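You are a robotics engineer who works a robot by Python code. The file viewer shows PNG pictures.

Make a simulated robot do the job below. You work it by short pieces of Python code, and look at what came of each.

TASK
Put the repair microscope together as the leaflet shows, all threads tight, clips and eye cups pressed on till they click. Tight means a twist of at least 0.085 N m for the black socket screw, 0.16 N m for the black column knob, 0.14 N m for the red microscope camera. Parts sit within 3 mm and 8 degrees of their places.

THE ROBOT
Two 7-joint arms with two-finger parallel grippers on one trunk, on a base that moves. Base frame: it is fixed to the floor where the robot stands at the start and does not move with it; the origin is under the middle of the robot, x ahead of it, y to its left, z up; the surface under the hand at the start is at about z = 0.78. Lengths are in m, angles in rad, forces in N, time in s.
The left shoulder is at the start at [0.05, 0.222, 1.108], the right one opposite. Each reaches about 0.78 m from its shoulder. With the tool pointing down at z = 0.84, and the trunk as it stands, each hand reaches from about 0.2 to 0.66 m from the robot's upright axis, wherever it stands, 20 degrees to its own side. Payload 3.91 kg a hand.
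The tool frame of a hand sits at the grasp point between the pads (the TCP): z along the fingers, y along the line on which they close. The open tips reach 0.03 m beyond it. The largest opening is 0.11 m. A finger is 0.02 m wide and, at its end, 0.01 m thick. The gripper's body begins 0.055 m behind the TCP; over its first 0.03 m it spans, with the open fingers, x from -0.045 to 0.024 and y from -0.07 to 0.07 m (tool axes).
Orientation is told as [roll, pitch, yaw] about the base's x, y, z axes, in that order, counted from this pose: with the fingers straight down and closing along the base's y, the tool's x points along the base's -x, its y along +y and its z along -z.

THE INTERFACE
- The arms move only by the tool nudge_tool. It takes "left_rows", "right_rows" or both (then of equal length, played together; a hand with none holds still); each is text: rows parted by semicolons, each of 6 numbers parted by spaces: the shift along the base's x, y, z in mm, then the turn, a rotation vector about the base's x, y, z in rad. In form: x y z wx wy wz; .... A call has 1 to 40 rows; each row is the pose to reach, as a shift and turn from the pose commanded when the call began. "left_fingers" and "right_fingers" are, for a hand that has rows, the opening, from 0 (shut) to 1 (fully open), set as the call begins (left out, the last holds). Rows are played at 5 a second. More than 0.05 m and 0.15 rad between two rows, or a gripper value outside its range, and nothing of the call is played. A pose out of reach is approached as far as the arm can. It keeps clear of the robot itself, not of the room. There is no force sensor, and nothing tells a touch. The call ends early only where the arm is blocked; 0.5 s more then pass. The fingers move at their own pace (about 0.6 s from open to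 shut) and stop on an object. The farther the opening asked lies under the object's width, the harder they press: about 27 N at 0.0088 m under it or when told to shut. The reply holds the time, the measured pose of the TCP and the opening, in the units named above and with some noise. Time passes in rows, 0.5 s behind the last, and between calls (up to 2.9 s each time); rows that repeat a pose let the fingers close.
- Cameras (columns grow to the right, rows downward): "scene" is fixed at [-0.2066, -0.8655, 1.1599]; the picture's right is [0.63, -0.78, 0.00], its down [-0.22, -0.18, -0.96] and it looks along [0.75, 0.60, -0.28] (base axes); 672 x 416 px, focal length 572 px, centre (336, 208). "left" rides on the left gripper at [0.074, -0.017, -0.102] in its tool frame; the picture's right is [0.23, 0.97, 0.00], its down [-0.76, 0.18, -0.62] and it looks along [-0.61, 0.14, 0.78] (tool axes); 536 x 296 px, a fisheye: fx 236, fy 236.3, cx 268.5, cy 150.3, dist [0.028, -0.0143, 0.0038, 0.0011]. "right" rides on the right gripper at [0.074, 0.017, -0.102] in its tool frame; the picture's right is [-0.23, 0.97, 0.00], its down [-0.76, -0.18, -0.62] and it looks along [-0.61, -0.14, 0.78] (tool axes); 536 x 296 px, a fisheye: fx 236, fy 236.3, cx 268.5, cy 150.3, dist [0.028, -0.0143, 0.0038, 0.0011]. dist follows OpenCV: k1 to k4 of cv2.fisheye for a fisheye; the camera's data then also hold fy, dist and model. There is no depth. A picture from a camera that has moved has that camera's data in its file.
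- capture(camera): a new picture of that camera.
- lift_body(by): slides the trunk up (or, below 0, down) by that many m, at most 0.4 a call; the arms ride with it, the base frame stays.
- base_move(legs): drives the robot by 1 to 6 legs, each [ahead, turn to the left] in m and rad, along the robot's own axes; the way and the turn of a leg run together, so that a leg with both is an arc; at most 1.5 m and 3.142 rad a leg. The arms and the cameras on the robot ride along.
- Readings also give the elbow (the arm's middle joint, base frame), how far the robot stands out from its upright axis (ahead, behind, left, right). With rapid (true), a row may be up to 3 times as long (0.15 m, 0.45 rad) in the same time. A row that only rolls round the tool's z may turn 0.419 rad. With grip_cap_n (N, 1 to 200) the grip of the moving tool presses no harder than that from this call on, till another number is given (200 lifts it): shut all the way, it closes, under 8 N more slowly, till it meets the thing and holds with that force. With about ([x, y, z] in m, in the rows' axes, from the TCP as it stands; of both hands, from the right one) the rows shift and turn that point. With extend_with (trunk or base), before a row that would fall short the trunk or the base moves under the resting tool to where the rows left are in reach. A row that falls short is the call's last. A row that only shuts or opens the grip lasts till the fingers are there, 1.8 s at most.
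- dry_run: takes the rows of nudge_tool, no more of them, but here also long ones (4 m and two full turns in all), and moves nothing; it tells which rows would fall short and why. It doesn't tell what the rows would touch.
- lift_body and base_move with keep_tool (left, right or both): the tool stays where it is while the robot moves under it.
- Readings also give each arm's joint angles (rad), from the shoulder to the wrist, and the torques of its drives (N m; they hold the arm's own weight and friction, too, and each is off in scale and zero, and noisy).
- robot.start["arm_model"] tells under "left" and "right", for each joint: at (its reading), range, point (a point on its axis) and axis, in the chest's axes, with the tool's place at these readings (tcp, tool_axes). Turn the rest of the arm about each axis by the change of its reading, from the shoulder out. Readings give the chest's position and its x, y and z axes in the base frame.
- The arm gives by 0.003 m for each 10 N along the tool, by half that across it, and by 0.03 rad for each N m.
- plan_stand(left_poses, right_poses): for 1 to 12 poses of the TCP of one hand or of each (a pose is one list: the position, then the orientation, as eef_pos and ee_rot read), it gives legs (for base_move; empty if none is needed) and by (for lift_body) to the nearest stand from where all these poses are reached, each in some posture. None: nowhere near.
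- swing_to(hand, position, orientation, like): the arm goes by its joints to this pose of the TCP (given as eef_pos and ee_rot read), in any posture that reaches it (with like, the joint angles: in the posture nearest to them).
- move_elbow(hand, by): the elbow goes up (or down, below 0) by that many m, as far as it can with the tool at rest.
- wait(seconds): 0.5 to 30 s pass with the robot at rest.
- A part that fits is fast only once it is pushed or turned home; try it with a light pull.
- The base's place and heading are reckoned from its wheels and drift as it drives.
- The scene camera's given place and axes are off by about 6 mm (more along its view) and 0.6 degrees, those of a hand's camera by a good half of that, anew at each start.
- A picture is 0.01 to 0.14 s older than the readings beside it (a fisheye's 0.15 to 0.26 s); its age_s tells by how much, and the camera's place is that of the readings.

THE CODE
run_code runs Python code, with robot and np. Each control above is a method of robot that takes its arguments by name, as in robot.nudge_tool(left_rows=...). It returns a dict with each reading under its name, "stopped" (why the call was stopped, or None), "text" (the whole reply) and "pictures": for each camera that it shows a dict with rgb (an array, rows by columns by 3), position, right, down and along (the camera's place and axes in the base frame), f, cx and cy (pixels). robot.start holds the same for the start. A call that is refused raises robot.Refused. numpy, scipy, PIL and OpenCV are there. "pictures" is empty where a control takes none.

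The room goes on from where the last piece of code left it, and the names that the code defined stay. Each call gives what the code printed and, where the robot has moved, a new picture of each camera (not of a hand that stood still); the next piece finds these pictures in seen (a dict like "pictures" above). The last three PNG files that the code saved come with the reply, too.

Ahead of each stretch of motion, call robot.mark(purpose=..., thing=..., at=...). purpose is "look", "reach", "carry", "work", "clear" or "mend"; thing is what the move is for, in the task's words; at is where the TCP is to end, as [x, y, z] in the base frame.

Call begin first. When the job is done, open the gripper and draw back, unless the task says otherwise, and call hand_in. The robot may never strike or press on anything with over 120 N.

Request:
begin()

```text
The code runs in /workdir/runs/start0.
time_s: 0.0
left_eef_pos: [0.4018, 0.0373, 1.1267]
left_ee_rot: [0.0, 0.003, 0.002]
left_opening: 0.1101
left_joint angles: [2.03, 0.325, -1.468, 1.534, -1.133, 1.82, -1.852]
left_joint torques: [16.52, 0.89, 5.0, -2.56, -0.05, -0.14, 0.15]
left_elbow: [0.3069, 0.2977, 1.2407]
right_eef_pos: [0.3773, -0.2719, 1.0244]
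right_ee_rot: [0.001, 0.001, -0.001]
right_opening: 0.11
right_joint angles: [-0.41, 2.339, 0.468, 2.007, -0.948, 1.244, -2.473]
right_joint torques: [8.98, 5.56, 4.12, -2.47, 0.12, 0.07, -0.07]
right_elbow: [0.1516, -0.4298, 1.2957]
trunk travel left (down, up): [-0.35, 0.132]
robot x, y, heading: [0.001, -0.0022, -0.003]
stands out: [0.447, 0.293, 0.359, 0.505]
chest position: [0.0001, 0.0015, 1.1067]
chest axes: [[1.0, 0.0, 0.0], [0.0, 1.0, 0.0], [0.0, 0.0, 1.0]]
at 0 s; pictures: scene, right, left
```

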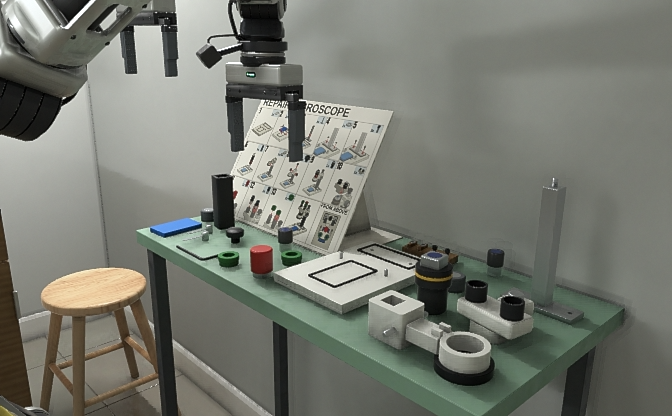

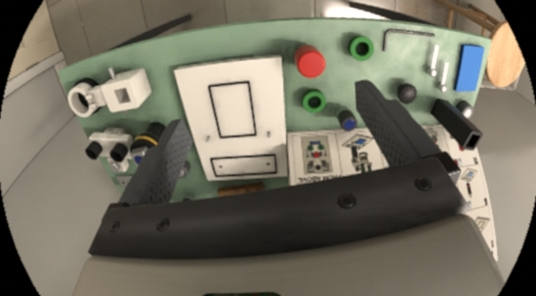

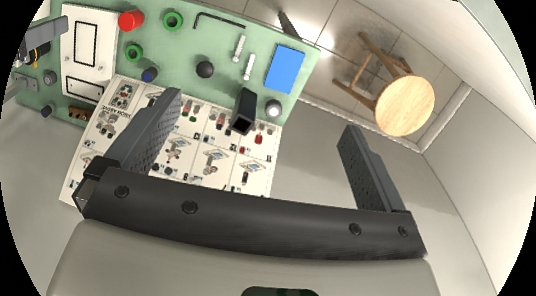

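```python
from PIL import Image
import cv2, os
print(os.getcwd())
print(robot.start.keys())
print(robot.start['arm_model'])
for k,v in robot.start['pictures'].items():
    print(k,{a:b for a,b in v.items() if a!='rgb'})
def up(img,box,s,fn):
    im=Image.fromarray(img).crop(box)
    im=im.resize((int(im.width*s),int(im.height*s)),Image.LANCZOS); im.save(fn)
P=robot.start['pictures']
up(P['scene']['rgb'],(220,85,410,265),6,'a.png')
up(P['scene']['rgb'],(130,160,400,320),5,'b.png')
up(P['scene']['rgb'],(340,160,640,400),4.5,'c.png')
```

```text
/workdir/runs/start0
dict_keys(['stopped', 'text', 'time_s', 'left_eef_pos', 'left_ee_rot', 'left_opening', 'left_joint angles', 'left_joint torques', 'left_elbow', 'right_eef_pos', 'right_ee_rot', 'right_opening', 'right_joint angles', 'right_joint torques', 'right_elbow', 'trunk travel left (down, up)', 'robot x, y, heading', 'stands out', 'chest position', 'chest axes', 'pictures', 'arm_model'])
{'left': {'at': [2.03069, 0.32411, -1.46817, 1.5338, -1.13185, 1.82038, -1.85127], 'range': [[-1.15192, 2.96706], [-0.40143, 2.56563], [-2.56563, 2.56563], [0.03491, 2.51327], [-2.86234, 2.86234], [-2.00713, 2.00713], [-3.00197, 3.00197]], 'point': [[0.05, 0.1578, 0.0], [0.05, 0.2222, 0.0], [0.1258, 0.2507, 0.0376], [0.3076, 0.2981, 0.1299], [0.3492, 0.2194, 0.1609], [0.402, 0.0372, 0.2094], [0.402, 0.0372, 0.1544]], 'axis': [[0.0, -1.0, 0.0], [-0.4438, 0.0, 0.8961], [-0.8495, -0.3184, -0.4207], [0.4707, -0.097, -0.8769], [-0.2696, 0.9306, -0.2477], [0.9605, 0.2783, 0.0001], [-0.0003, 0.0007, 1.0]], 'slides': [False, False, False, False, False, False, False], 'tcp': [0.4021, 0.0371, 0.0194], 'tool_axes': [[-1.0, -0.0016, -0.0003], [-0.0016, 1.0, -0.0007], [0.0003, -0.0007, -1.0]]}, 'right': {'at': [-0.40928, 2.33804, 0.4674, 2.00626, -0.94702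, 1.24372, -2.47278], 'range': [[-1.15192, 2.96706], [-0.40143, 2.56563], [-2.56563, 2.56563], [0.03491, 2.51327], [-2.86234, 2.86234], [-2.00713, 2.00713], [-3.00197, 3.00197]], 'point': [[0.05, -0.1578, 0.0], [0.05, -0.2222, 0.0], [0.0747, -0.2865, 0.0569], [0.1512, -0.4302, 0.1884], [0.2327, -0.3865, 0.1698], [0.3782, -0.2715, 0.107], [0.3782, -0.2715, 0.052]], 'axis': [[0.0, -1.0, 0.0], [-0.9174, 0.0, 0.398], [0.2762, -0.7199, 0.6368], [-0.1576, 0.6197, 0.7689], [0.743, 0.5872, -0.321], [-0.62, 0.7846, 0.0002], [0.0001, 0.0003, -1.0]], 'slides': [False, False, False, False, False, False, False], 'tcp': [0.3782, -0.2714, -0.083], 'tool_axes': [[-1.0, 0.0, -0.0001], [0.0, 1.0, 0.0003], [0.0001, 0.0003, -1.0]]}}
scene {'position': array([-0.2066, -0.8655,  1.1599]), 'right': array([ 0.6292, -0.7772,  0.    ]), 'down': array([-0.217 , -0.1757, -0.9602]), 'along': array([ 0.7463,  0.6042, -0.2792]), 'f': 571.5, 'cx': 336.0, 'cy': 208.0, 'age_s': 0.045}
right {'position': array([ 0.3038, -0.2535,  1.127 ]), 'right': array([2.279e-01, 9.737e-01, 8.000e-04]), 'down': array([ 0.7617, -0.1787,  0.6228]), 'along': array([ 0.6066, -0.1413, -0.7824]), 'f': 236.0, 'cx': 268.5, 'cy': 150.3, 'fy': 236.3, 'dist': array([ 0.028 , -0.0143,  0.0038,  0.0011]), 'model': 'fisheye', 'age_s': 0.181}
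left {'position': array([0.3285, 0.0197, 1.2293]), 'right': array([-2.275e-01,  9.738e-01,  1.000e-04]), 'down': array([0.7619, 0.178 , 0.6228]), 'along': array([ 0.6064,  0.1417, -0.7824]), 'f': 236.0, 'cx': 268.5, 'cy': 150.3, 'fy': 236.3, 'dist': array([ 0.028 , -0.0143,  0.0038,  0.0011]), 'model': 'fisheye', 'age_s': 0.21}
at 0 s; pictures: a.png, b.png, c.png
```

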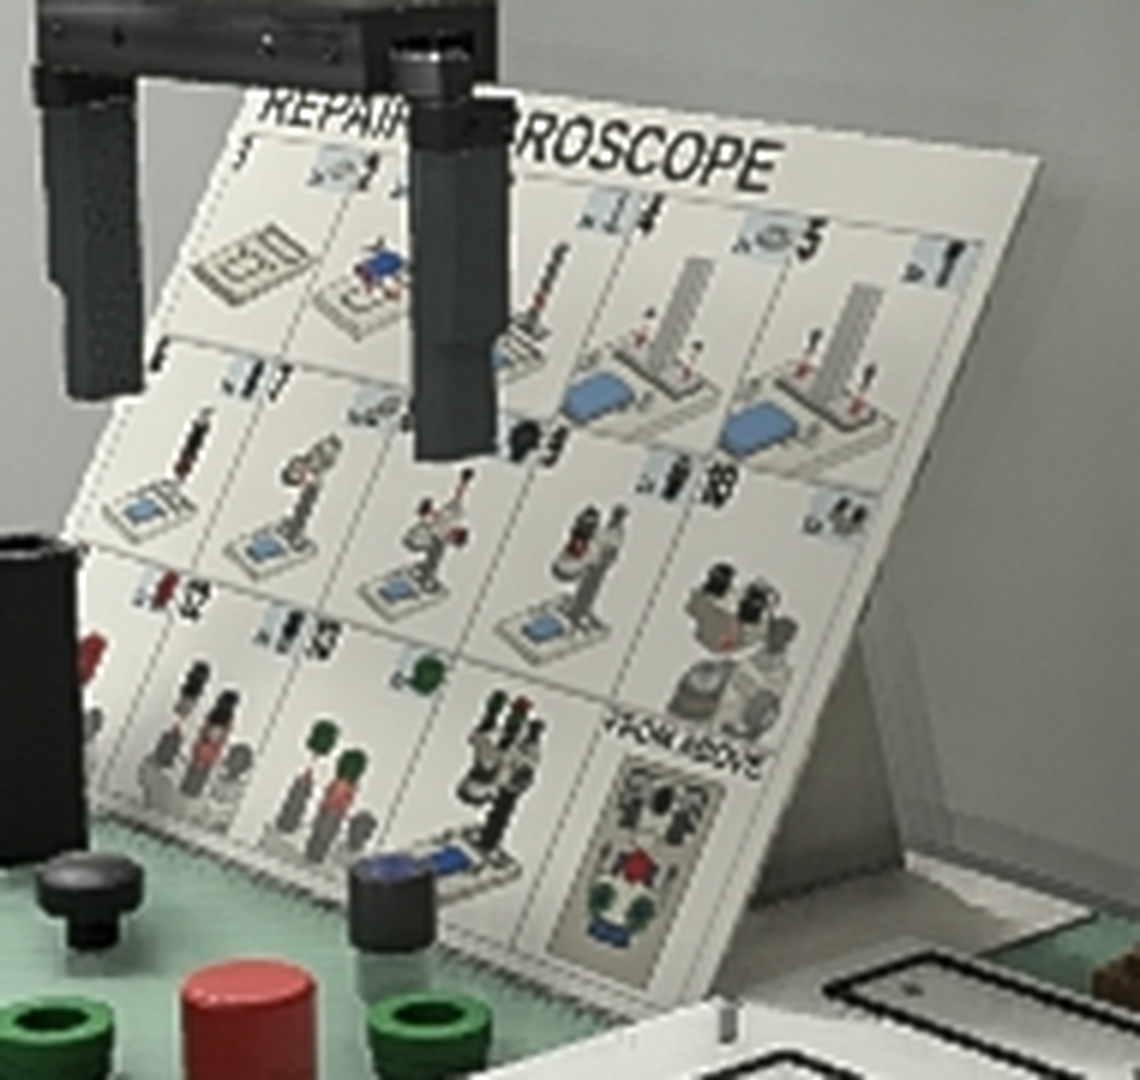

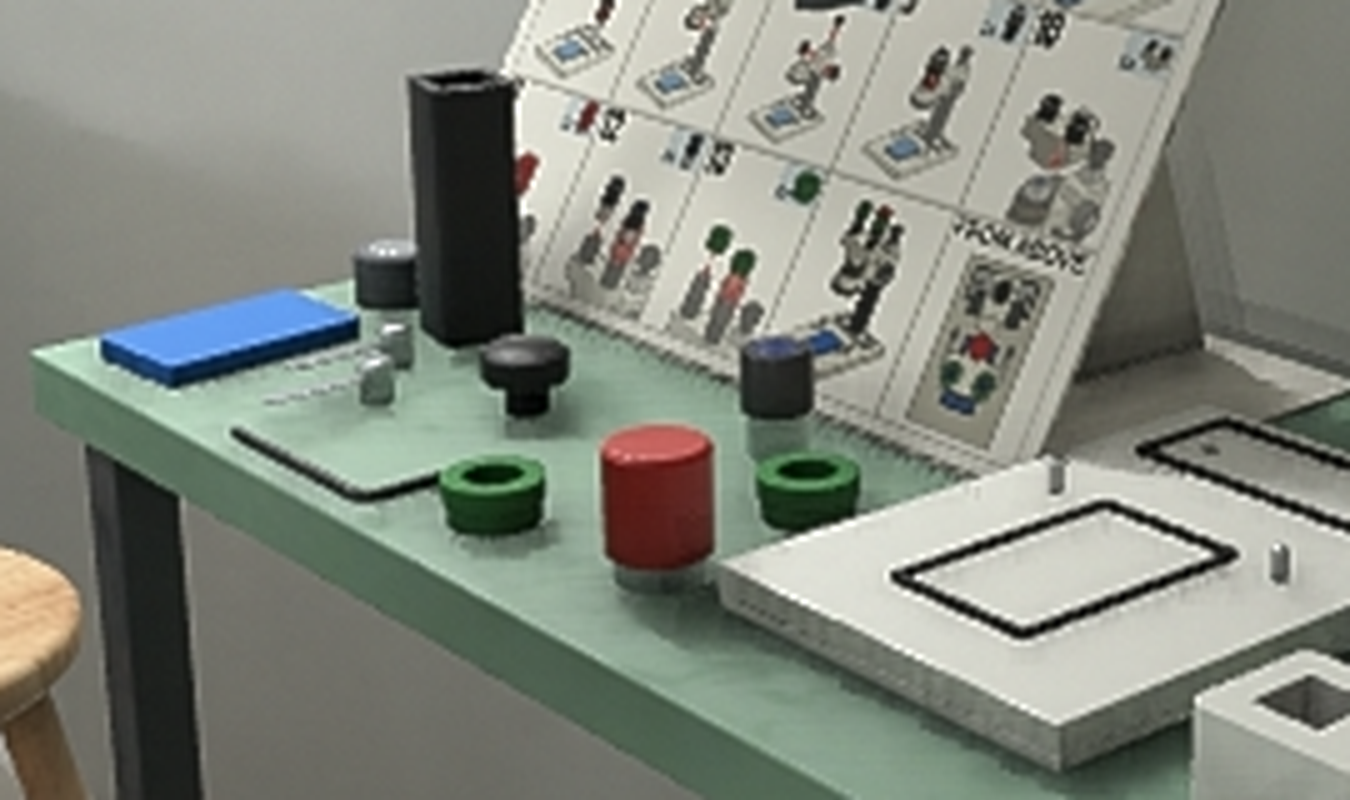

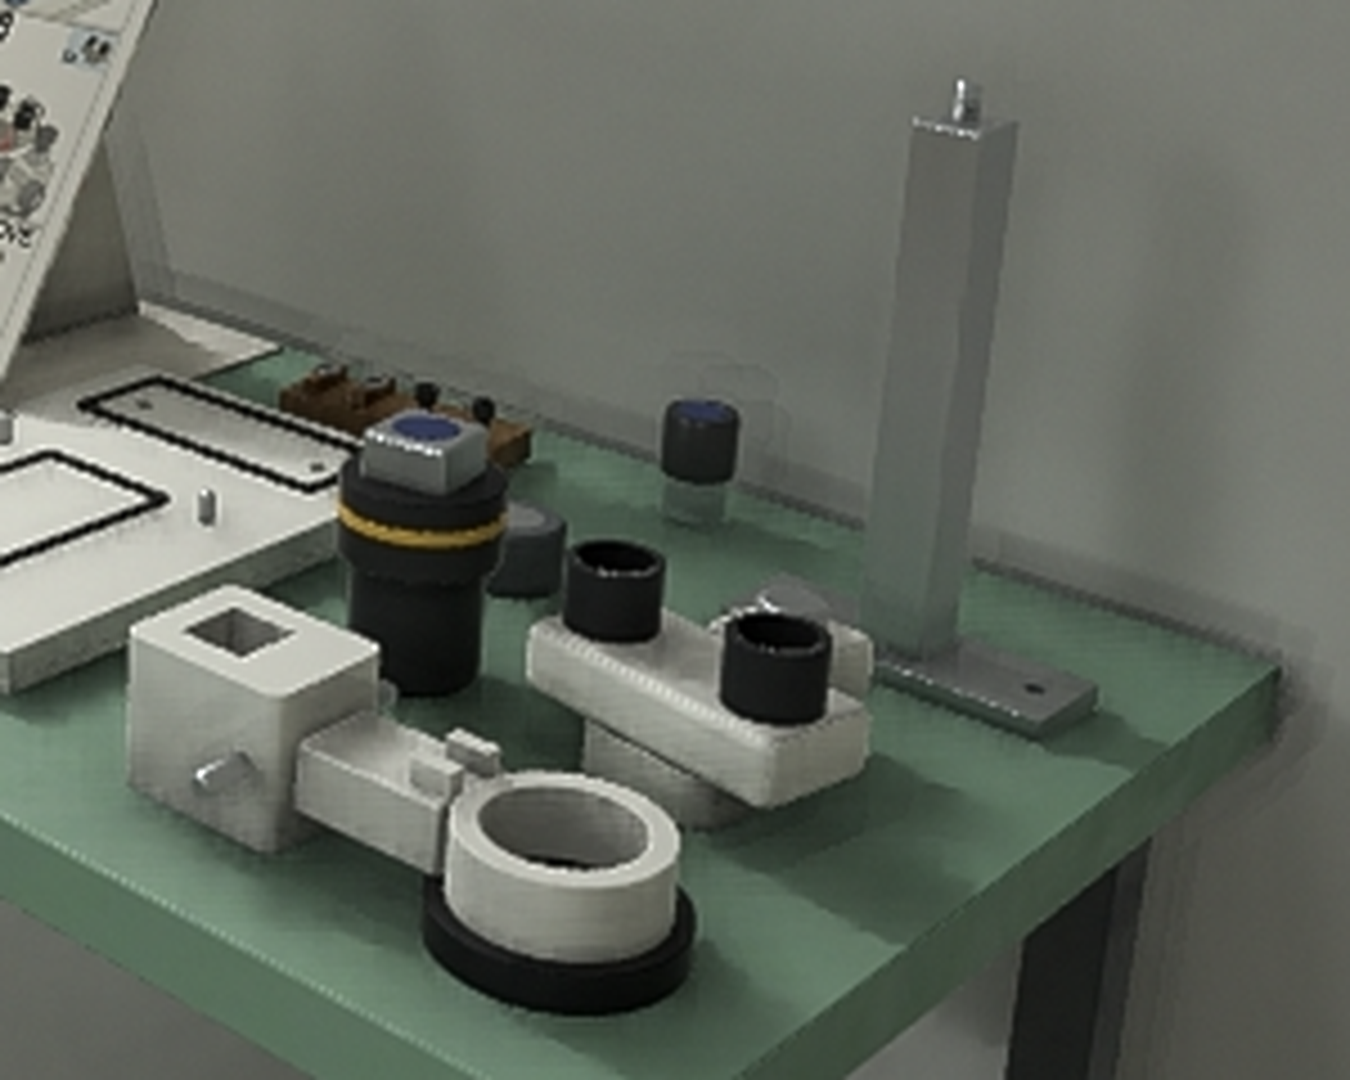

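```python
import time
from scipy.spatial.transform import Rotation as Rot
def cap(cam,n=4):
    ims=[];p=None
    for i in range(n):
        r=robot.capture(camera=cam); p=r['pictures'][cam]; ims.append(p['rgb'].astype(np.float32))
    p=dict(p); p['rgb']=np.clip(np.mean(ims,0)+.5,0,255).astype(np.uint8); p['all']=ims
    p['r']={k:v for k,v in r.items() if k!='pictures'}
    return p
t=time.time()
S0=cap('scene',6);R0=cap('right',6);L0=cap('left',6)
print(time.time()-t, L0['r']['time_s'])
print(np.std(S0['all'],0).mean(),np.std(R0['all'],0).mean(),np.std(L0['all'],0).mean())
print(L0['r']['text'])
up(R0['rgb'],(40,0,300,210),5.5,'a.png')
up(R0['rgb'],(270,0,520,210),5.5,'b.png')
up(L0['rgb'],(0,0,330,220),4.5,'c.png')
import datetime;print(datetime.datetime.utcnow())
```

```text
Traceback (most recent call last):
  File "code2", line 13, in <module>
    print(time.time()-t, L0['r']['time_s'])
                         ~~~~~~~^^^^^^^^^^
KeyError: 'time_s'
at 0 s; pictures: none, as the robot has not moved
```

```python
print(L0['r'])
print(np.std(S0['all'],0).mean(),np.std(R0['all'],0).mean(),np.std(L0['all'],0).mean())
up(R0['rgb'],(40,0,300,210),5.5,'a.png')
up(R0['rgb'],(270,0,520,210),5.5,'b.png')
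up(L0['rgb'],(0,0,330,220),4.5,'c.png')
```

```text
{'stopped': None, 'text': 'taken', 'taken': ''}
0.665524 5.8425922 7.746172
at 0 s; pictures: a.png, b.png, c.png
```

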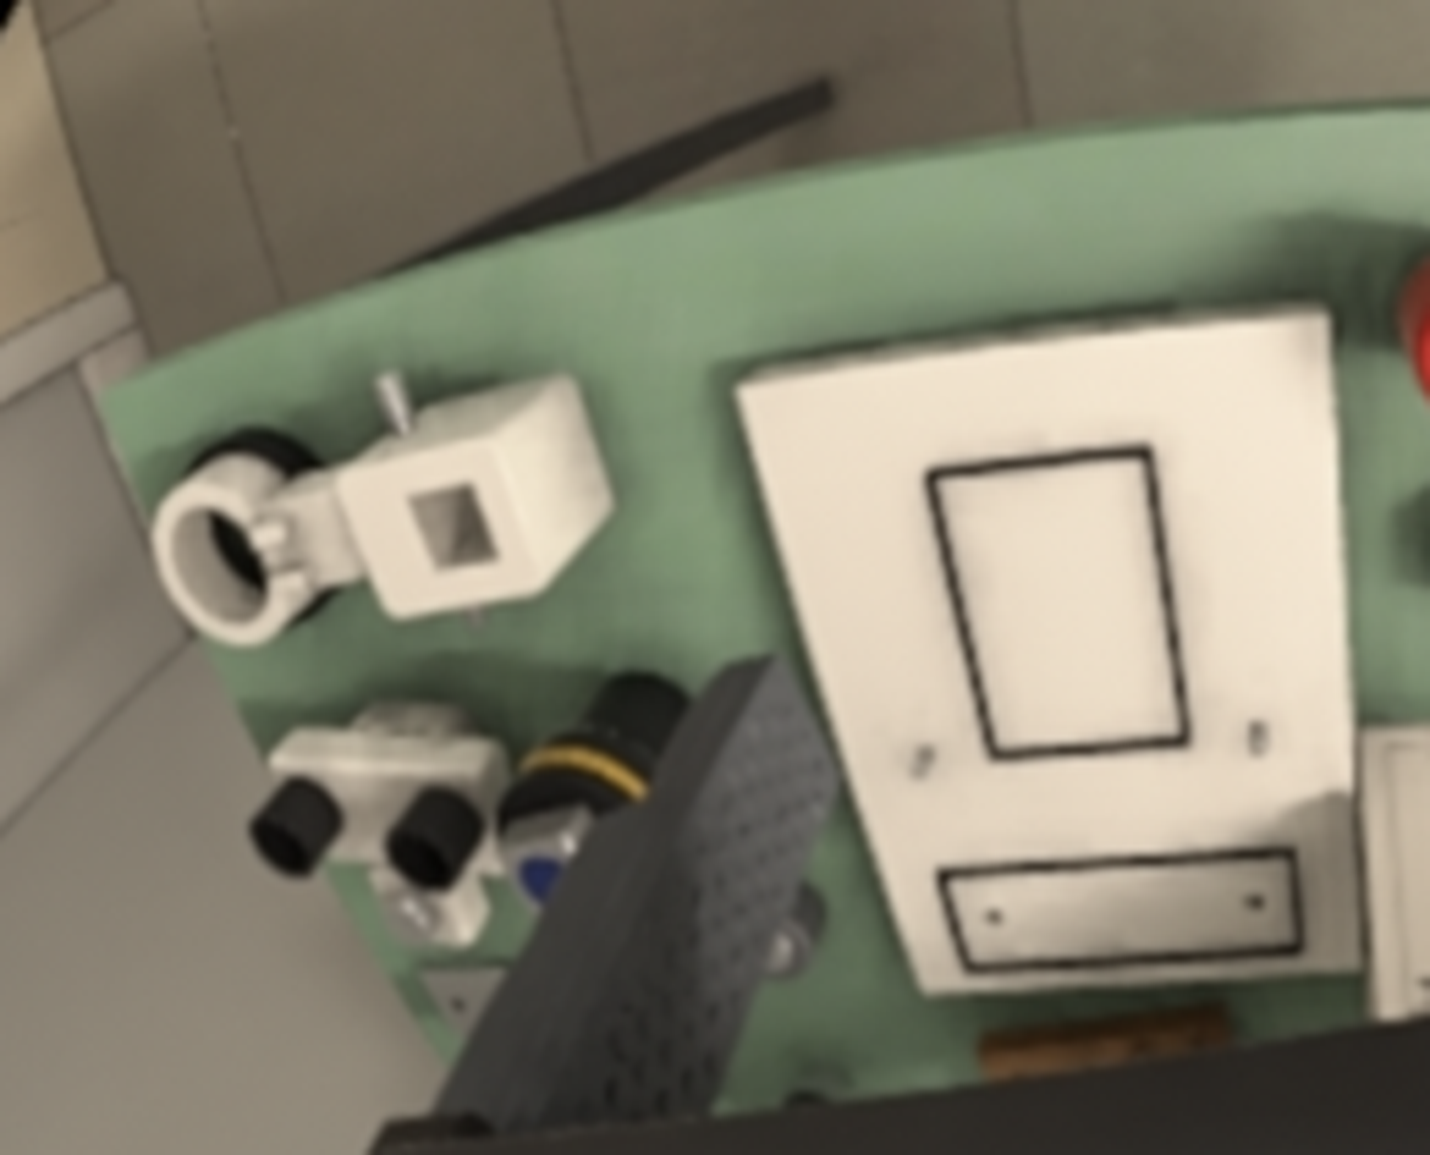

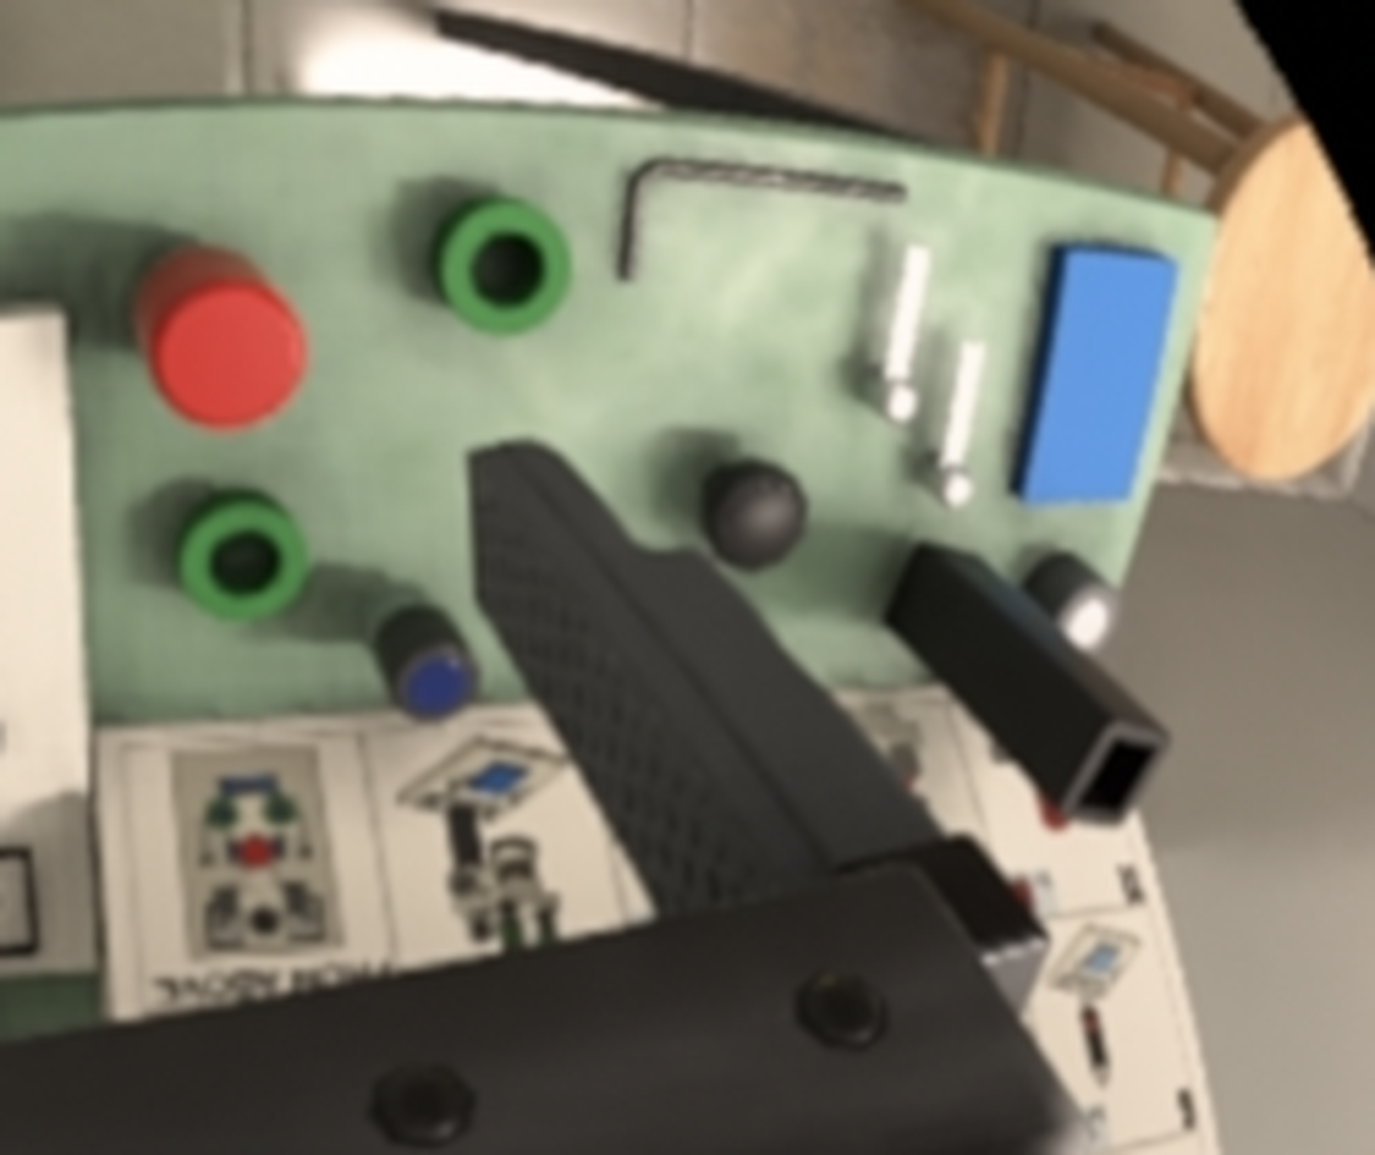

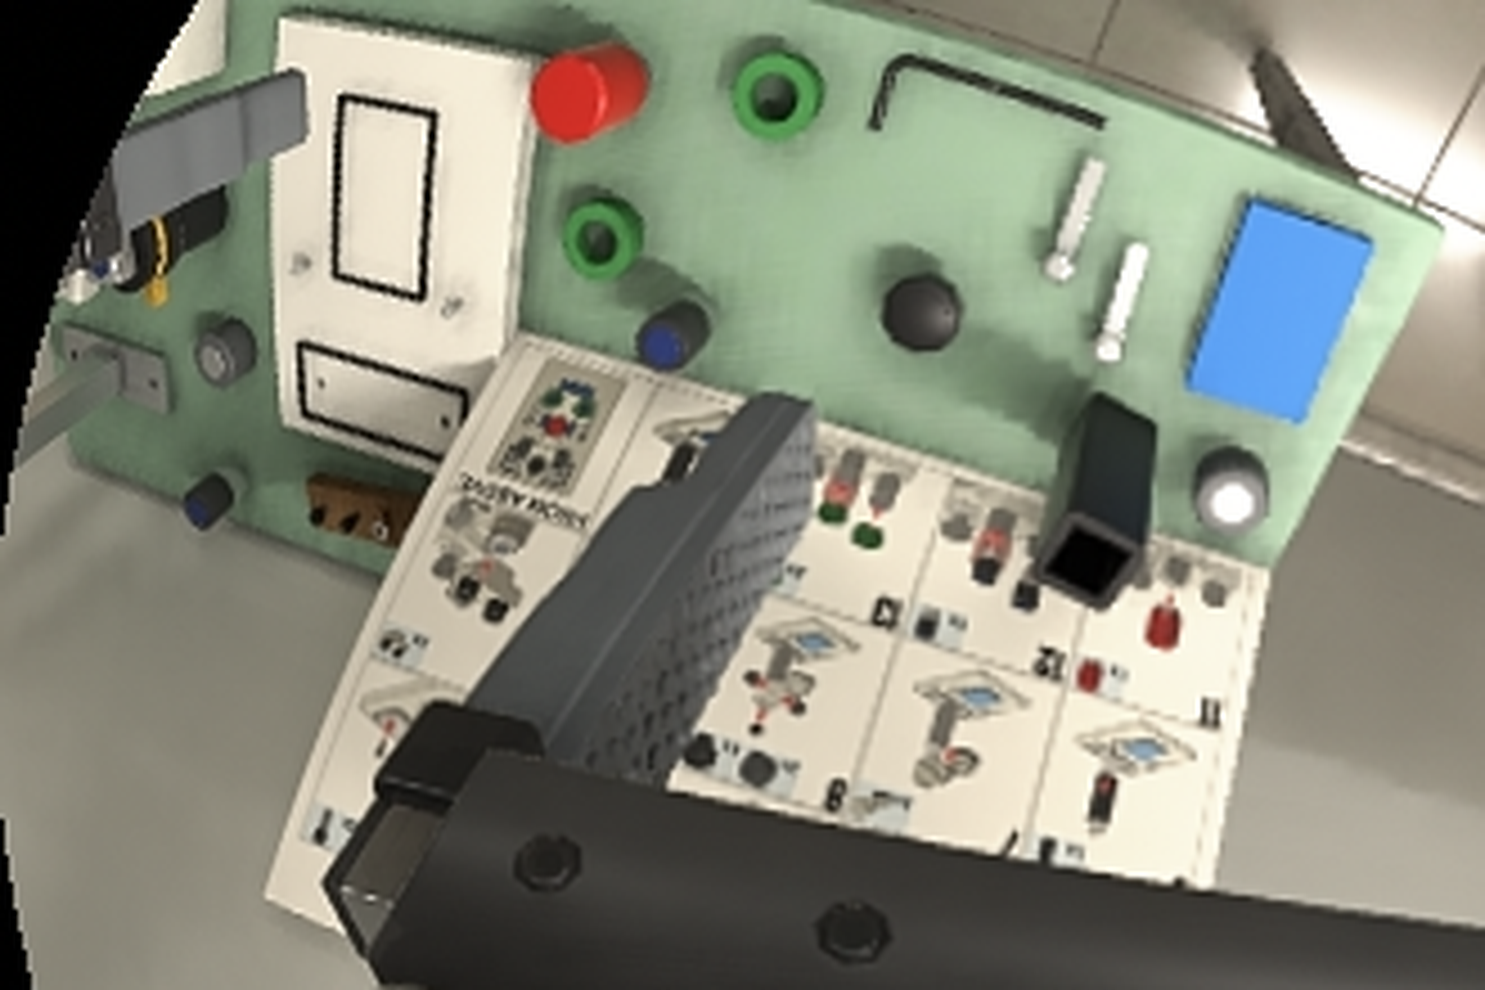

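```python
from PIL import ImageDraw
def axes(p): return np.array([p['right'],p['down'],p['along']],float)
def proj(p,X):
    X=np.asarray(X,float); c=(X-p['position'])@axes(p).T
    if p.get('model')=='fisheye':
        r=np.hypot(c[...,0],c[...,1])+1e-12; th=np.arctan2(r,c[...,2]); k=p['dist']
        td=th*(1+k[0]*th**2+k[1]*th**4+k[2]*th**6+k[3]*th**8)
        return np.stack([p['cx']+p['f']*td*c[...,0]/r,p['cy']+p['fy']*td*c[...,1]/r],-1)
    return np.stack([p['cx']+p['f']*c[...,0]/c[...,2],p['cy']+p['f']*c[...,1]/c[...,2]],-1)
def ray(p,uv):
    uv=np.asarray(uv,float)
    if p.get('model')=='fisheye':
        x=(uv[...,0]-p['cx'])/p['f'];y=(uv[...,1]-p['cy'])/p['fy'];td=np.hypot(x,y)+1e-12;k=p['dist'];th=td.copy()
        for i in range(12):
            th=th-(th*(1+k[0]*th**2+k[1]*th**4+k[2]*th**6+k[3]*th**8)-td)/(1+3*k[0]*th**2+5*k[1]*th**4+7*k[2]*th**6+9*k[3]*th**8)
        c=np.stack([np.sin(th)*x/td,np.sin(th)*y/td,np.cos(th)],-1)
    else:
        c=np.stack([(uv[...,0]-p['cx'])/p['f'],(uv[...,1]-p['cy'])/p['f'],np.ones(uv.shape[:-1])],-1); c/=np.linalg.norm(c,axis=-1,keepdims=True)
    return c@axes(p)
def onz(p,uv,z):
    d=ray(p,uv); t=(z-p['position'][2])/d[...,2]; return p['position']+d*t[...,None]
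def tri(obs):
    A=np.zeros((3,3));b=np.zeros(3)
    for p,uv in obs:
        d=ray(p,uv);M=np.eye(3)-np.outer(d,d);A+=M;b+=M@p['position']
    X=np.linalg.solve(A,b); return X,[np.round(proj(p,X)-uv,1) for p,uv in obs]
# pixel coords are continuous with (0,0) at the corner of the first pixel
def samp(p,X,interp=cv2.INTER_CUBIC):
    uv=(proj(p,X)-0.5).astype(np.float32)
    return cv2.remap(p['rgb'],uv[...,0],uv[...,1],interp)
def ortho(p,z,xr,yr,res=0.0005,grid=0.05,fn=None):
    xs=np.arange(xr[1],xr[0],-res)-res/2;ys=np.arange(yr[1],yr[0],-res)-res/2
    Y,X=np.meshgrid(ys,xs);im=Image.fromarray(samp(p,np.stack([X,Y,np.full_like(X,z)],-1)))
    d=ImageDraw.Draw(im,'RGBA')
    if grid:
        for x in np.arange(np.ceil(xr[0]/grid)*grid,xr[1],grid):
            r=(xr[1]-x)/res;d.line([(0,r),(im.width,r)],fill=(0,255,255,90));d.text((2,r),'%.3f'%x,fill=(255,255,0))
        for y in np.arange(np.ceil(yr[0]/grid)*grid,yr[1],grid):
            c=(yr[1]-y)/res;d.line([(c,0),(c,im.height)],fill=(0,255,255,90));d.text((c+2,2),'%.3f'%y,fill=(255,255,0))
    if fn: im.save(fn)
    return im
np.set_printoptions(precision=4,suppress=True,linewidth=150)
def B(x0,y0,s): return lambda u,v:np.array([x0+u/s,y0+v/s])
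sb=B(130,160,5);sc=B(340,160,4.5);sa=B(220,85,6);ra=B(40,0,5.5);rb=B(270,0,5.5);lc=B(0,0,4.5)
pts={'base FR top':[(S0,sb(1060,728)),(R0,ra(738,385)),(L0,lc(281,20))],
'base FL top':[(S0,sb(720,570)),(R0,ra(1330,315))],
'rect FR':[(S0,sb(1022,633)),(R0,ra(932,472)),(L0,lc(342,98))],
'rect FL':[(S0,sb(897,577)),(R0,ra(1147,452)),(L0,lc(434,113))],
'rect BL':[(S0,sb(1108,504)),(R0,ra(1186,740)),(L0,lc(423,297))],
'rect BR':[(S0,sb(1236,553)),(R0,ra(996,755)),(L0,lc(335,276))],
'holeL':[(S0,sc(143,405)),(R0,ra(1254,902)),(L0,lc(445,422))],
'holeR':[(S0,sc(317,467)),(R0,ra(993,916)),(L0,lc(322,383))],
'red top':[(S0,sb(657,440)),(R0,rb(228,353)),(L0,lc(570,100))],
'cup1':[(S0,sb(493,473)),(R0,rb(507,266)),(L0,lc(777,97))],
'cup2':[(S0,sb(808,470)),(R0,rb(244,560)),(L0,lc(600,240))],
'eye1':[(S0,sb(777,347)),(R0,rb(437,683)),(L0,lc(662,345))],
'knob':[(S0,sb(526,345)),(R0,rb(757,517)),(L0,lc(922,316))],
'sleeve':[(S0,sb(463,80)),(R0,rb(1116,770)),(L0,lc(1089,560))],
'fk':[(S0,sb(388,250)),(R0,rb(1087,621)),(L0,lc(1230,501))],
'tableFL':[(S0,sb(33,352)),(R0,rb(1215,218)),(L0,lc(1441,228))],
'blueFL':[(S0,sb(102,338)),(R0,rb(1175,262)),(L0,lc(1373,240))],
'keyend':[(S0,sb(235,432)),(R0,rb(903,192)),(L0,lc(1105,123))],
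'eye2':[(S0,sc(703,410)),(L0,lc(198,515))],
'leaf TR':[(S0,sa(1042,157)),(L0,lc(265,897))],
}
for k,o in pts.items(): print(k,*tri(o))
ortho(R0,0.78,(0.2,0.75),(-0.7,0.25),0.0007,fn='a.png')
ortho(L0,0.78,(0.2,0.75),(-0.7,0.25),0.0007,fn='b.png')
```

```text
base FR top [ 0.3754 -0.4102  0.8027] [array([ 2.7, -1.1]), array([ 2. , -0.6]), array([-0.1, -1.5])]
base FL top [ 0.3958 -0.2542  0.8026] [array([ 2.2, -0.7]), array([ 1.1, -2.4])]
rect FR [ 0.4141 -0.3654  0.8062] [array([ 2.9, -1.2]), array([ 2.1, -0.5]), array([ 0.1, -1.8])]
rect FL [ 0.4226 -0.3077  0.8061] [array([ 2.9, -1. ]), array([ 1.9, -1.1]), array([ 0.1, -1.4])]
rect BL [ 0.5137 -0.3213  0.8066] [array([ 2.3, -1.1]), array([ 1.7, -1. ]), array([-0.1, -1.1])]
rect BR [ 0.5055 -0.3794  0.8069] [array([ 2.3, -1.4]), array([ 1.5, -0.8]), array([ 0.1, -1.2])]
holeL [ 0.5807 -0.316   0.8066] [array([ 2.6, -1.7]), array([ 1.6, -1.3]), array([ 0.1, -1.3])]
holeR [ 0.5682 -0.4034  0.8057] [array([ 2.3, -1.5]), array([ 1.7, -1.1]), array([-0.2, -1. ])]
red top [ 0.4075 -0.2167  0.8339] [array([ 3.1, -0.1]), array([3.2, 0.2]), array([-0. , -2.5])]
cup1 [ 0.4057 -0.1366  0.8037] [array([ 3.5, -0.1]), array([2.5, 0.1]), array([ 0.6, -2.6])]
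cup2 [ 0.4774 -0.218   0.804 ] [array([ 2.8, -0.6]), array([ 2.2, -0.6]), array([ 0.1, -1.7])]
eye1 [ 0.511  -0.172   0.8318] [array([ 2.8, -0.9]), array([ 1.8, -0.5]), array([ 0.6, -2. ])]
knob [ 0.4869 -0.0625  0.8141] [array([3.2, 0. ]), array([2.5, 0.5]), array([ 0.7, -2.7])]
sleeve [0.5358 0.0261 0.8983] [array([ 2.7, -0.6]), array([1.3, 0.4]), array([ 1.6, -2.8])]
fk [0.543  0.0844 0.8149] [array([ 4.5, -1.2]), array([ 1.2, -0.6]), array([ 2.3, -3. ])]
tableFL [0.4068 0.1435 0.7889] [array([ 5., -0.]), array([ 1. , -0.2]), array([ 3. , -3.1])]
blueFL [0.4192 0.1145 0.7979] [array([ 4.4, -0.1]), array([ 1.1, -0.3]), array([ 2.4, -2.6])]
keyend [ 0.3975 -0.0023  0.7907] [array([ 4.5, -0.3]), array([1.6, 0.1]), array([ 2.1, -3.2])]
eye2 [ 0.6526 -0.5134  0.8293] [array([ 1. , -1.4]), array([ 0.6, -0.8])]
leaf TR [ 0.6708 -0.2902  1.0402] [array([ 0.2, -0.6]), array([ 0.3, -0.5])]
at 0 s; pictures: a.png, b.png
```

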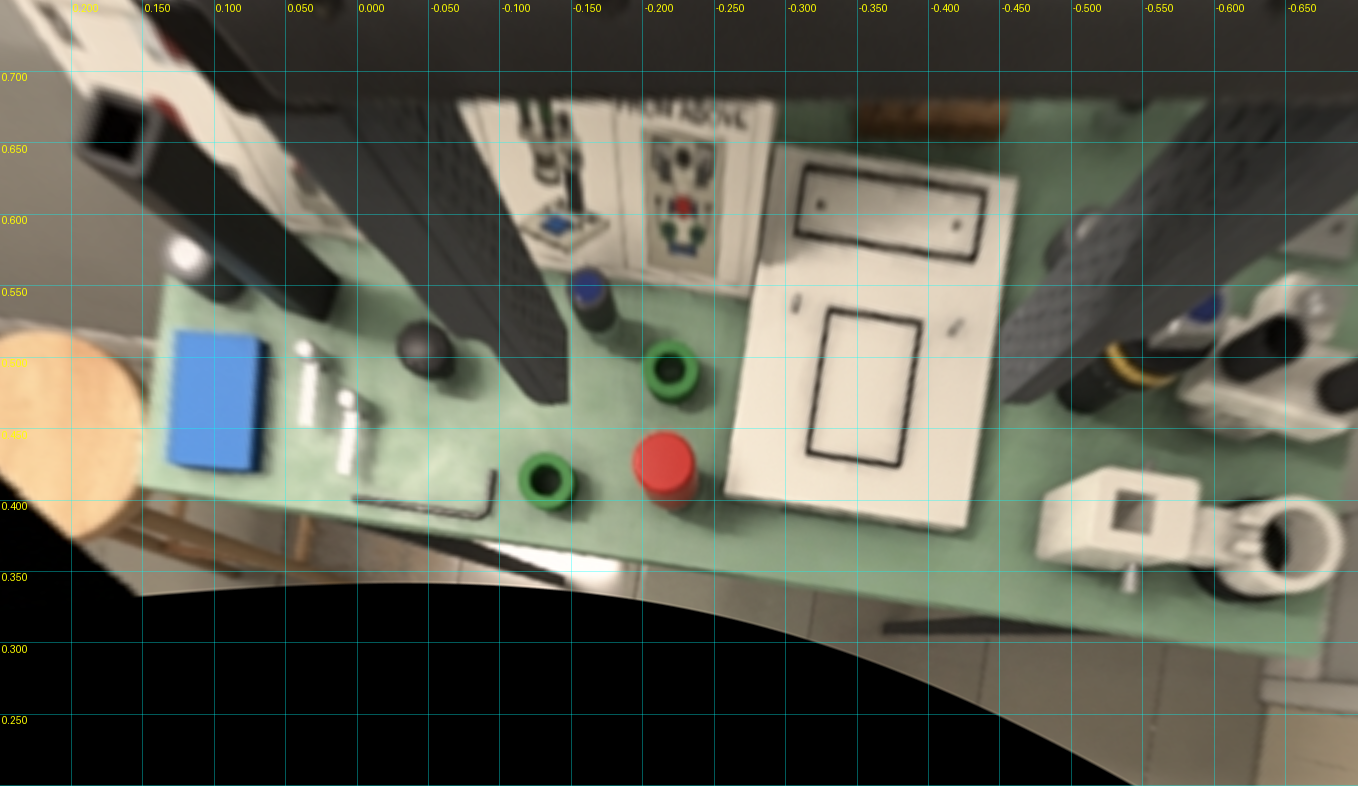

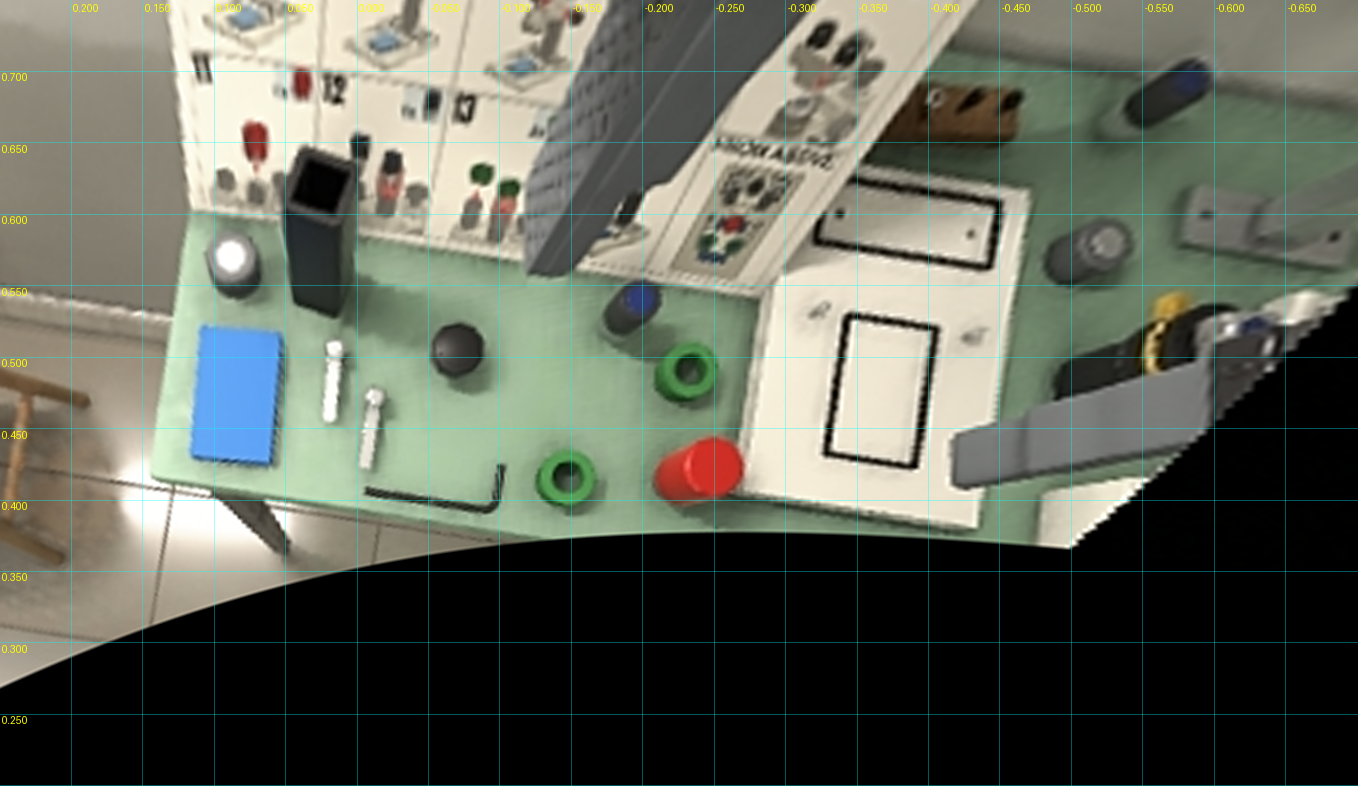

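```python
R00=np.diag([-1.,1.,-1.])
def rpy2R(r): return Rot.from_euler('xyz',r).as_matrix()@R00
def R2rpy(R): return Rot.from_matrix(R@R00).as_euler('xyz')
def Rz(a): return Rot.from_rotvec([0,0,a]).as_matrix()
def Ry(a): return Rot.from_rotvec([0,a,0]).as_matrix()
def Rx(a): return Rot.from_rotvec([a,0,0]).as_matrix()
def rv(v): return Rot.from_rotvec(v).as_matrix()
def lg(R): return Rot.from_matrix(R).as_rotvec()
D=np.pi/180
LAST={k:v for k,v in robot.start.items() if k not in('pictures','arm_model')}
def meas(h,r=None):
    r=r or LAST; return np.array(r[h+'_eef_pos'],float),rpy2R(r[h+'_ee_rot'])
CMD={h:meas(h) for h in('left','right')}
LOG=[]
def interp(p0,R0_,wps,v=0.04,w=0.12,ease=True,blend=0.0):
    # wps: list of (p,R); returns dense path sampled into rows
    P=[np.array(p0,float)];Rs=[R0_]
    for p,R in wps:
        p=np.array(p,float);a=P[-1];Ra=Rs[-1];dr=lg(R@Ra.T)
        n=max(2,int(np.ceil(max(np.linalg.norm(p-a)/0.002,np.linalg.norm(dr)/0.006))))
        for i in range(1,n+1): P.append(a+(p-a)*i/n);Rs.append(rv(dr*i/n)@Ra)
    P=np.array(P)
    if blend>0:
        k=int(blend/0.002);Q=P.copy()
        for i in range(len(P)):
            kk=min(k,i,len(P)-1-i);Q[i]=P[i-kk:i+kk+1].mean(0)
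        P=Q
    RR=Rot.from_matrix(np.array(Rs));da=np.linalg.norm((RR[1:]*RR[:-1].inv()).as_rotvec(),axis=1)
    s=np.r_[0,np.cumsum(np.maximum(np.linalg.norm(np.diff(P,axis=0),axis=1)/v,da/w)+1e-9)]
    L=s[-1]
    if ease and L>1.5:
        n=int(np.ceil(L+1.3));wt=np.ones(n);wt[0]=0.5;wt[-1]=0.35
        if n>4: wt[-2]=0.8
        ts=np.cumsum(wt)/wt.sum()*L
    else:
        n=max(1,int(np.ceil(L-1e-6)));ts=np.arange(1,n+1)/n*L
    out=[]
    for t in ts:
        i=min(np.searchsorted(s,t),len(s)-1);i=max(i,1);f=np.clip((t-s[i-1])/(s[i]-s[i-1]),0,1)
        out.append((P[i-1]+(P[i]-P[i-1])*f,rv(lg(Rs[i]@Rs[i-1].T)*f)@Rs[i-1]))
    return out
def rows(h,poses):
    p0,R0_=CMD[h]
    return '; '.join('%.2f %.2f %.2f %.5f %.5f %.5f'%(*((np.array(p)-p0)*1000),*lg(R@R0_.T)) for p,R in poses)
def path(h,wps,**k): return interp(*CMD[h],wps,**k)
def show(h):
    p,R=meas(h);print(h,'pos',p,'rpy(deg)',np.round(R2rpy(R)/D,1),'open',LAST[h+'_opening'],'err mm',np.round((p-CMD[h][0])*1000,1),'deg',np.round(lg(R@CMD[h][1].T)/D,2),'q',np.round(LAST[h+'_joint angles'],2))
def upd(r):
    global LAST
    LAST={**LAST,**{k:v for k,v in r.items() if k!='pictures'}};LOG.append(LAST)
def play(left=None,right=None,lf=None,rf=None,quiet=False,**kw):
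    n=max(len(left or []),len(right or []));T={}
    for h,ps in(('left',left),('right',right)):
        if ps: T[h]=list(ps)+[ps[-1]]*(n-len(ps))
    for i in range(0,n,40):
        a=dict(kw)
        for h,f in(('left',lf),('right',rf)):
            if h in T:
                a[h+'_rows']=rows(h,T[h][i:i+40])
                if f is not None and i==0:a[h+'_fingers']=float(f)
        r=robot.nudge_tool(**a);upd(r)
        for h in T: CMD[h]=(np.array(T[h][i:i+40][-1][0],float),T[h][i:i+40][-1][1])
        if r['stopped']:
            print('STOPPED',r['stopped']);print(r['text'])
            for h in T: show(h);CMD[h]=meas(h)
            return r
    if not quiet:
        for h in T: show(h)
    return r
def dry(h,poses):
    r=robot.dry_run(**{h+'_rows':rows(h,poses)});print(r['text']);return r
Rl=Rz(-8*D)@Ry(-40*D)@R00
pl=path('left',[((0.505,-0.04,0.99),Rl)])
print(len(pl));r=dry('left',pl)
Ra=[(0.39,0.14)]
print(robot.plan_stand(right_poses=[[0.66,-0.39,0.82,0,0,0],[0.65,-0.51,0.82,0,0,0],[0.37,-0.56,0.82,0,0,0]],left_poses=[[0.46,0.085,0.81,0,0,0],[0.575,-0.36,1.0,0,0,0]]))
```

```text
8
every row is in reach
{'stopped': None, 'text': 'legs: [[0.0, -0.983], [0.2704, 0.0], [0.0, 0.983]]\nby: 0.0', 'legs': [[0.0, -0.983], [0.2704, 0.0], [0.0, 0.983]], 'by': 0.0, 'pictures': {}}
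at 0 s; pictures: scene
```

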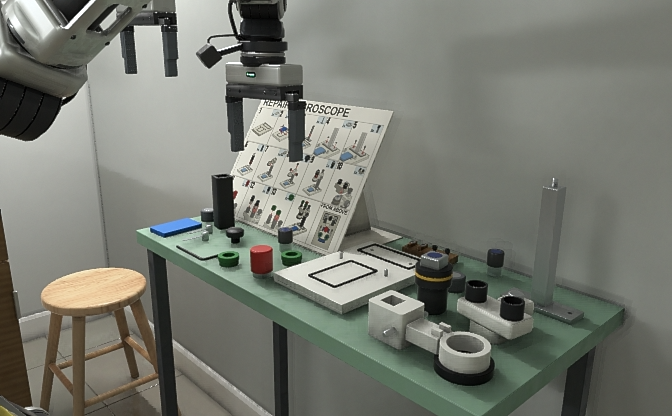

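```python
Rl=Rz(-12*D)@Ry(-46*D)@R00
tg=(0.505,-0.045,0.985)
robot.mark(purpose='look',thing='leaflet',at=list(tg))
r=play(left=path('left',[(tg,Rl)]),lf=0.0)
VIEWS=[]
def snap(cam,n=4,name=None):
    p=cap(cam,n);p.pop('all');p['cam']=cam;p['st']=dict(LAST)
    if cam!='scene':p['cmd']=CMD[cam]
    VIEWS.append(p);return p
L1=snap('left',8)
im=Image.fromarray(L1['rgb']).rotate(180);im=im.crop((60,70,476,296));im.resize((im.width*4,im.height*4),Image.LANCZOS).save('a.png')
```

```text
left pos [ 0.5053 -0.0445  0.9842] rpy(deg) [ -0.2 -45.9 -12. ] open 0.0 err mm [ 0.3  0.5 -0.8] deg [-0.13  0.14 -0.2 ] q [ 1.81  0.21 -1.8   1.78 -2.2   1.23 -1.59]
at 2 s; pictures: scene, left, a.png
```

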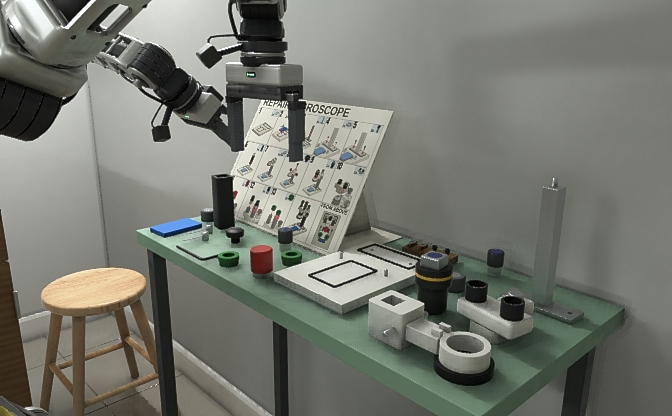

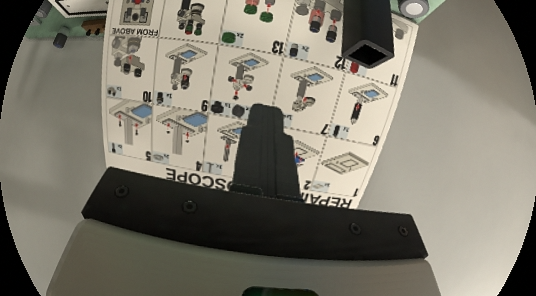

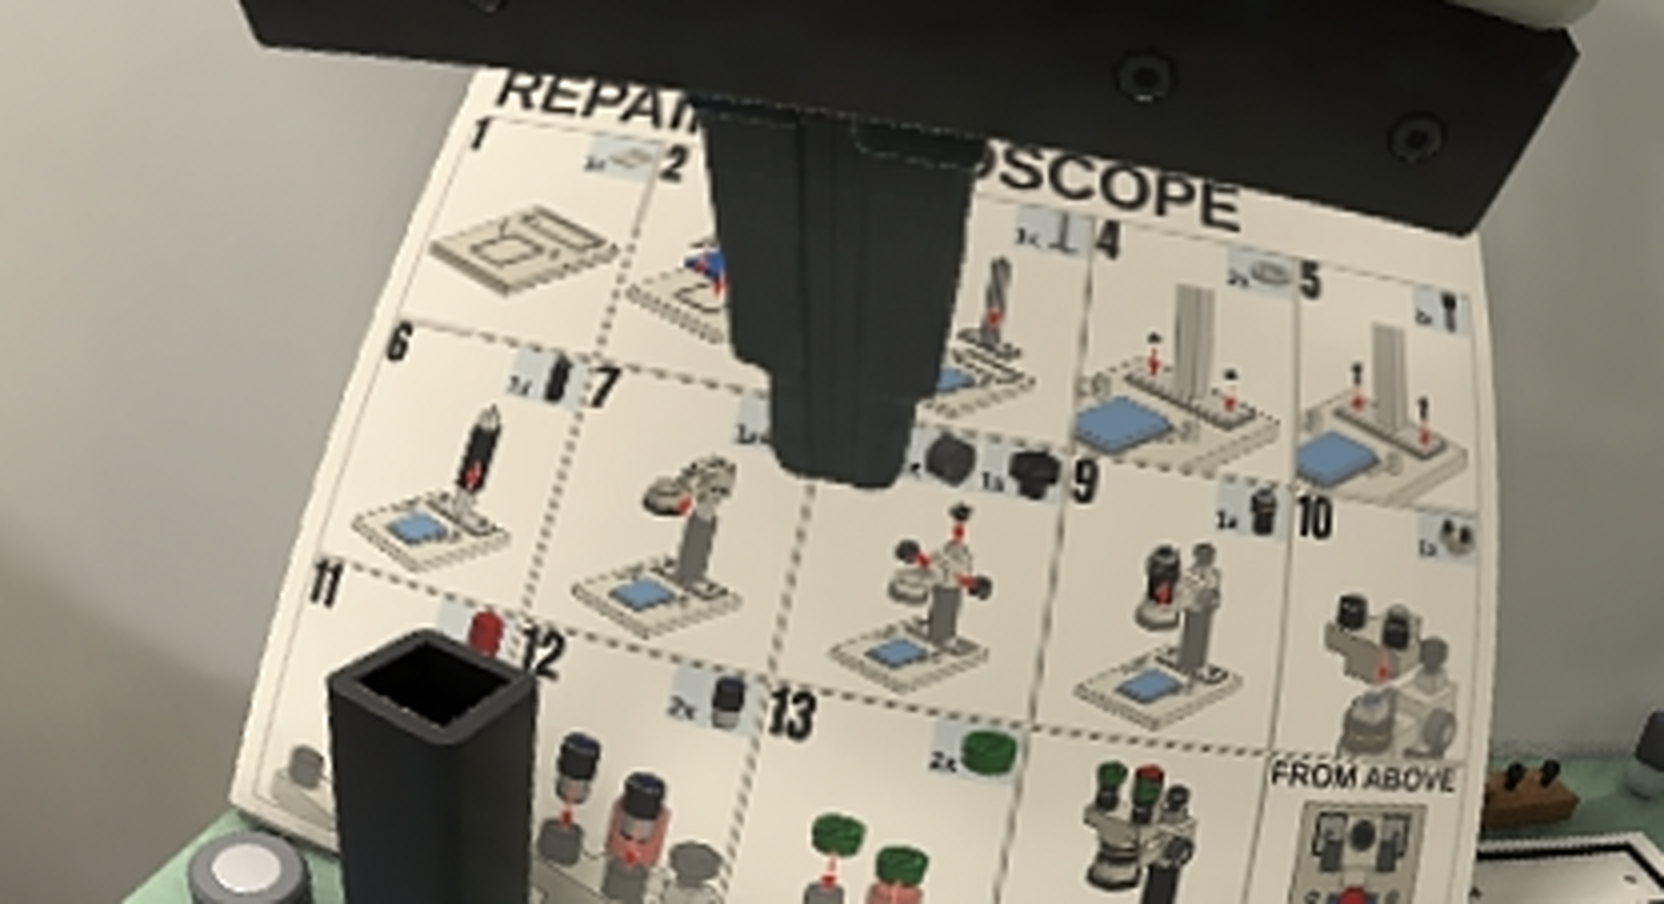

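```python
S1=cap('scene',10)
def crop(p,box,s,rot=False,gamma=1.0):
    a=p['rgb'] if isinstance(p,dict) else p
    if gamma!=1: a=(255*(a/255.)**gamma).astype(np.uint8)
    im=Image.fromarray(a).crop(box);im=im.resize((int(im.width*s),int(im.height*s)),Image.BICUBIC)
    return im.rotate(180) if rot else im
def hcat(ims,fn=None):
    W=sum(i.width for i in ims);H=max(i.height for i in ims);o=Image.new('RGB',(W,H));x=0
    for i in ims:o.paste(i,(x,0));x+=i.width
    if fn:o.save(fn)
    return o
def vcat(ims,fn=None):
    W=max(i.width for i in ims);H=sum(i.height for i in ims);o=Image.new('RGB',(W,H));y=0
    for i in ims:o.paste(i,(0,y));y+=i.height
    if fn:o.save(fn)
    return o
vcat([hcat([crop(S1,(398,232,462,268),12,gamma=0.7),crop(L0,(62,100,100,128),15,gamma=0.7)]),hcat([crop(S1,(170,205,250,265),9),crop(L1,(70,10,110,40),15,True,0.7)])],'a.png')
```

```text
at 2 s; pictures: a.png
```

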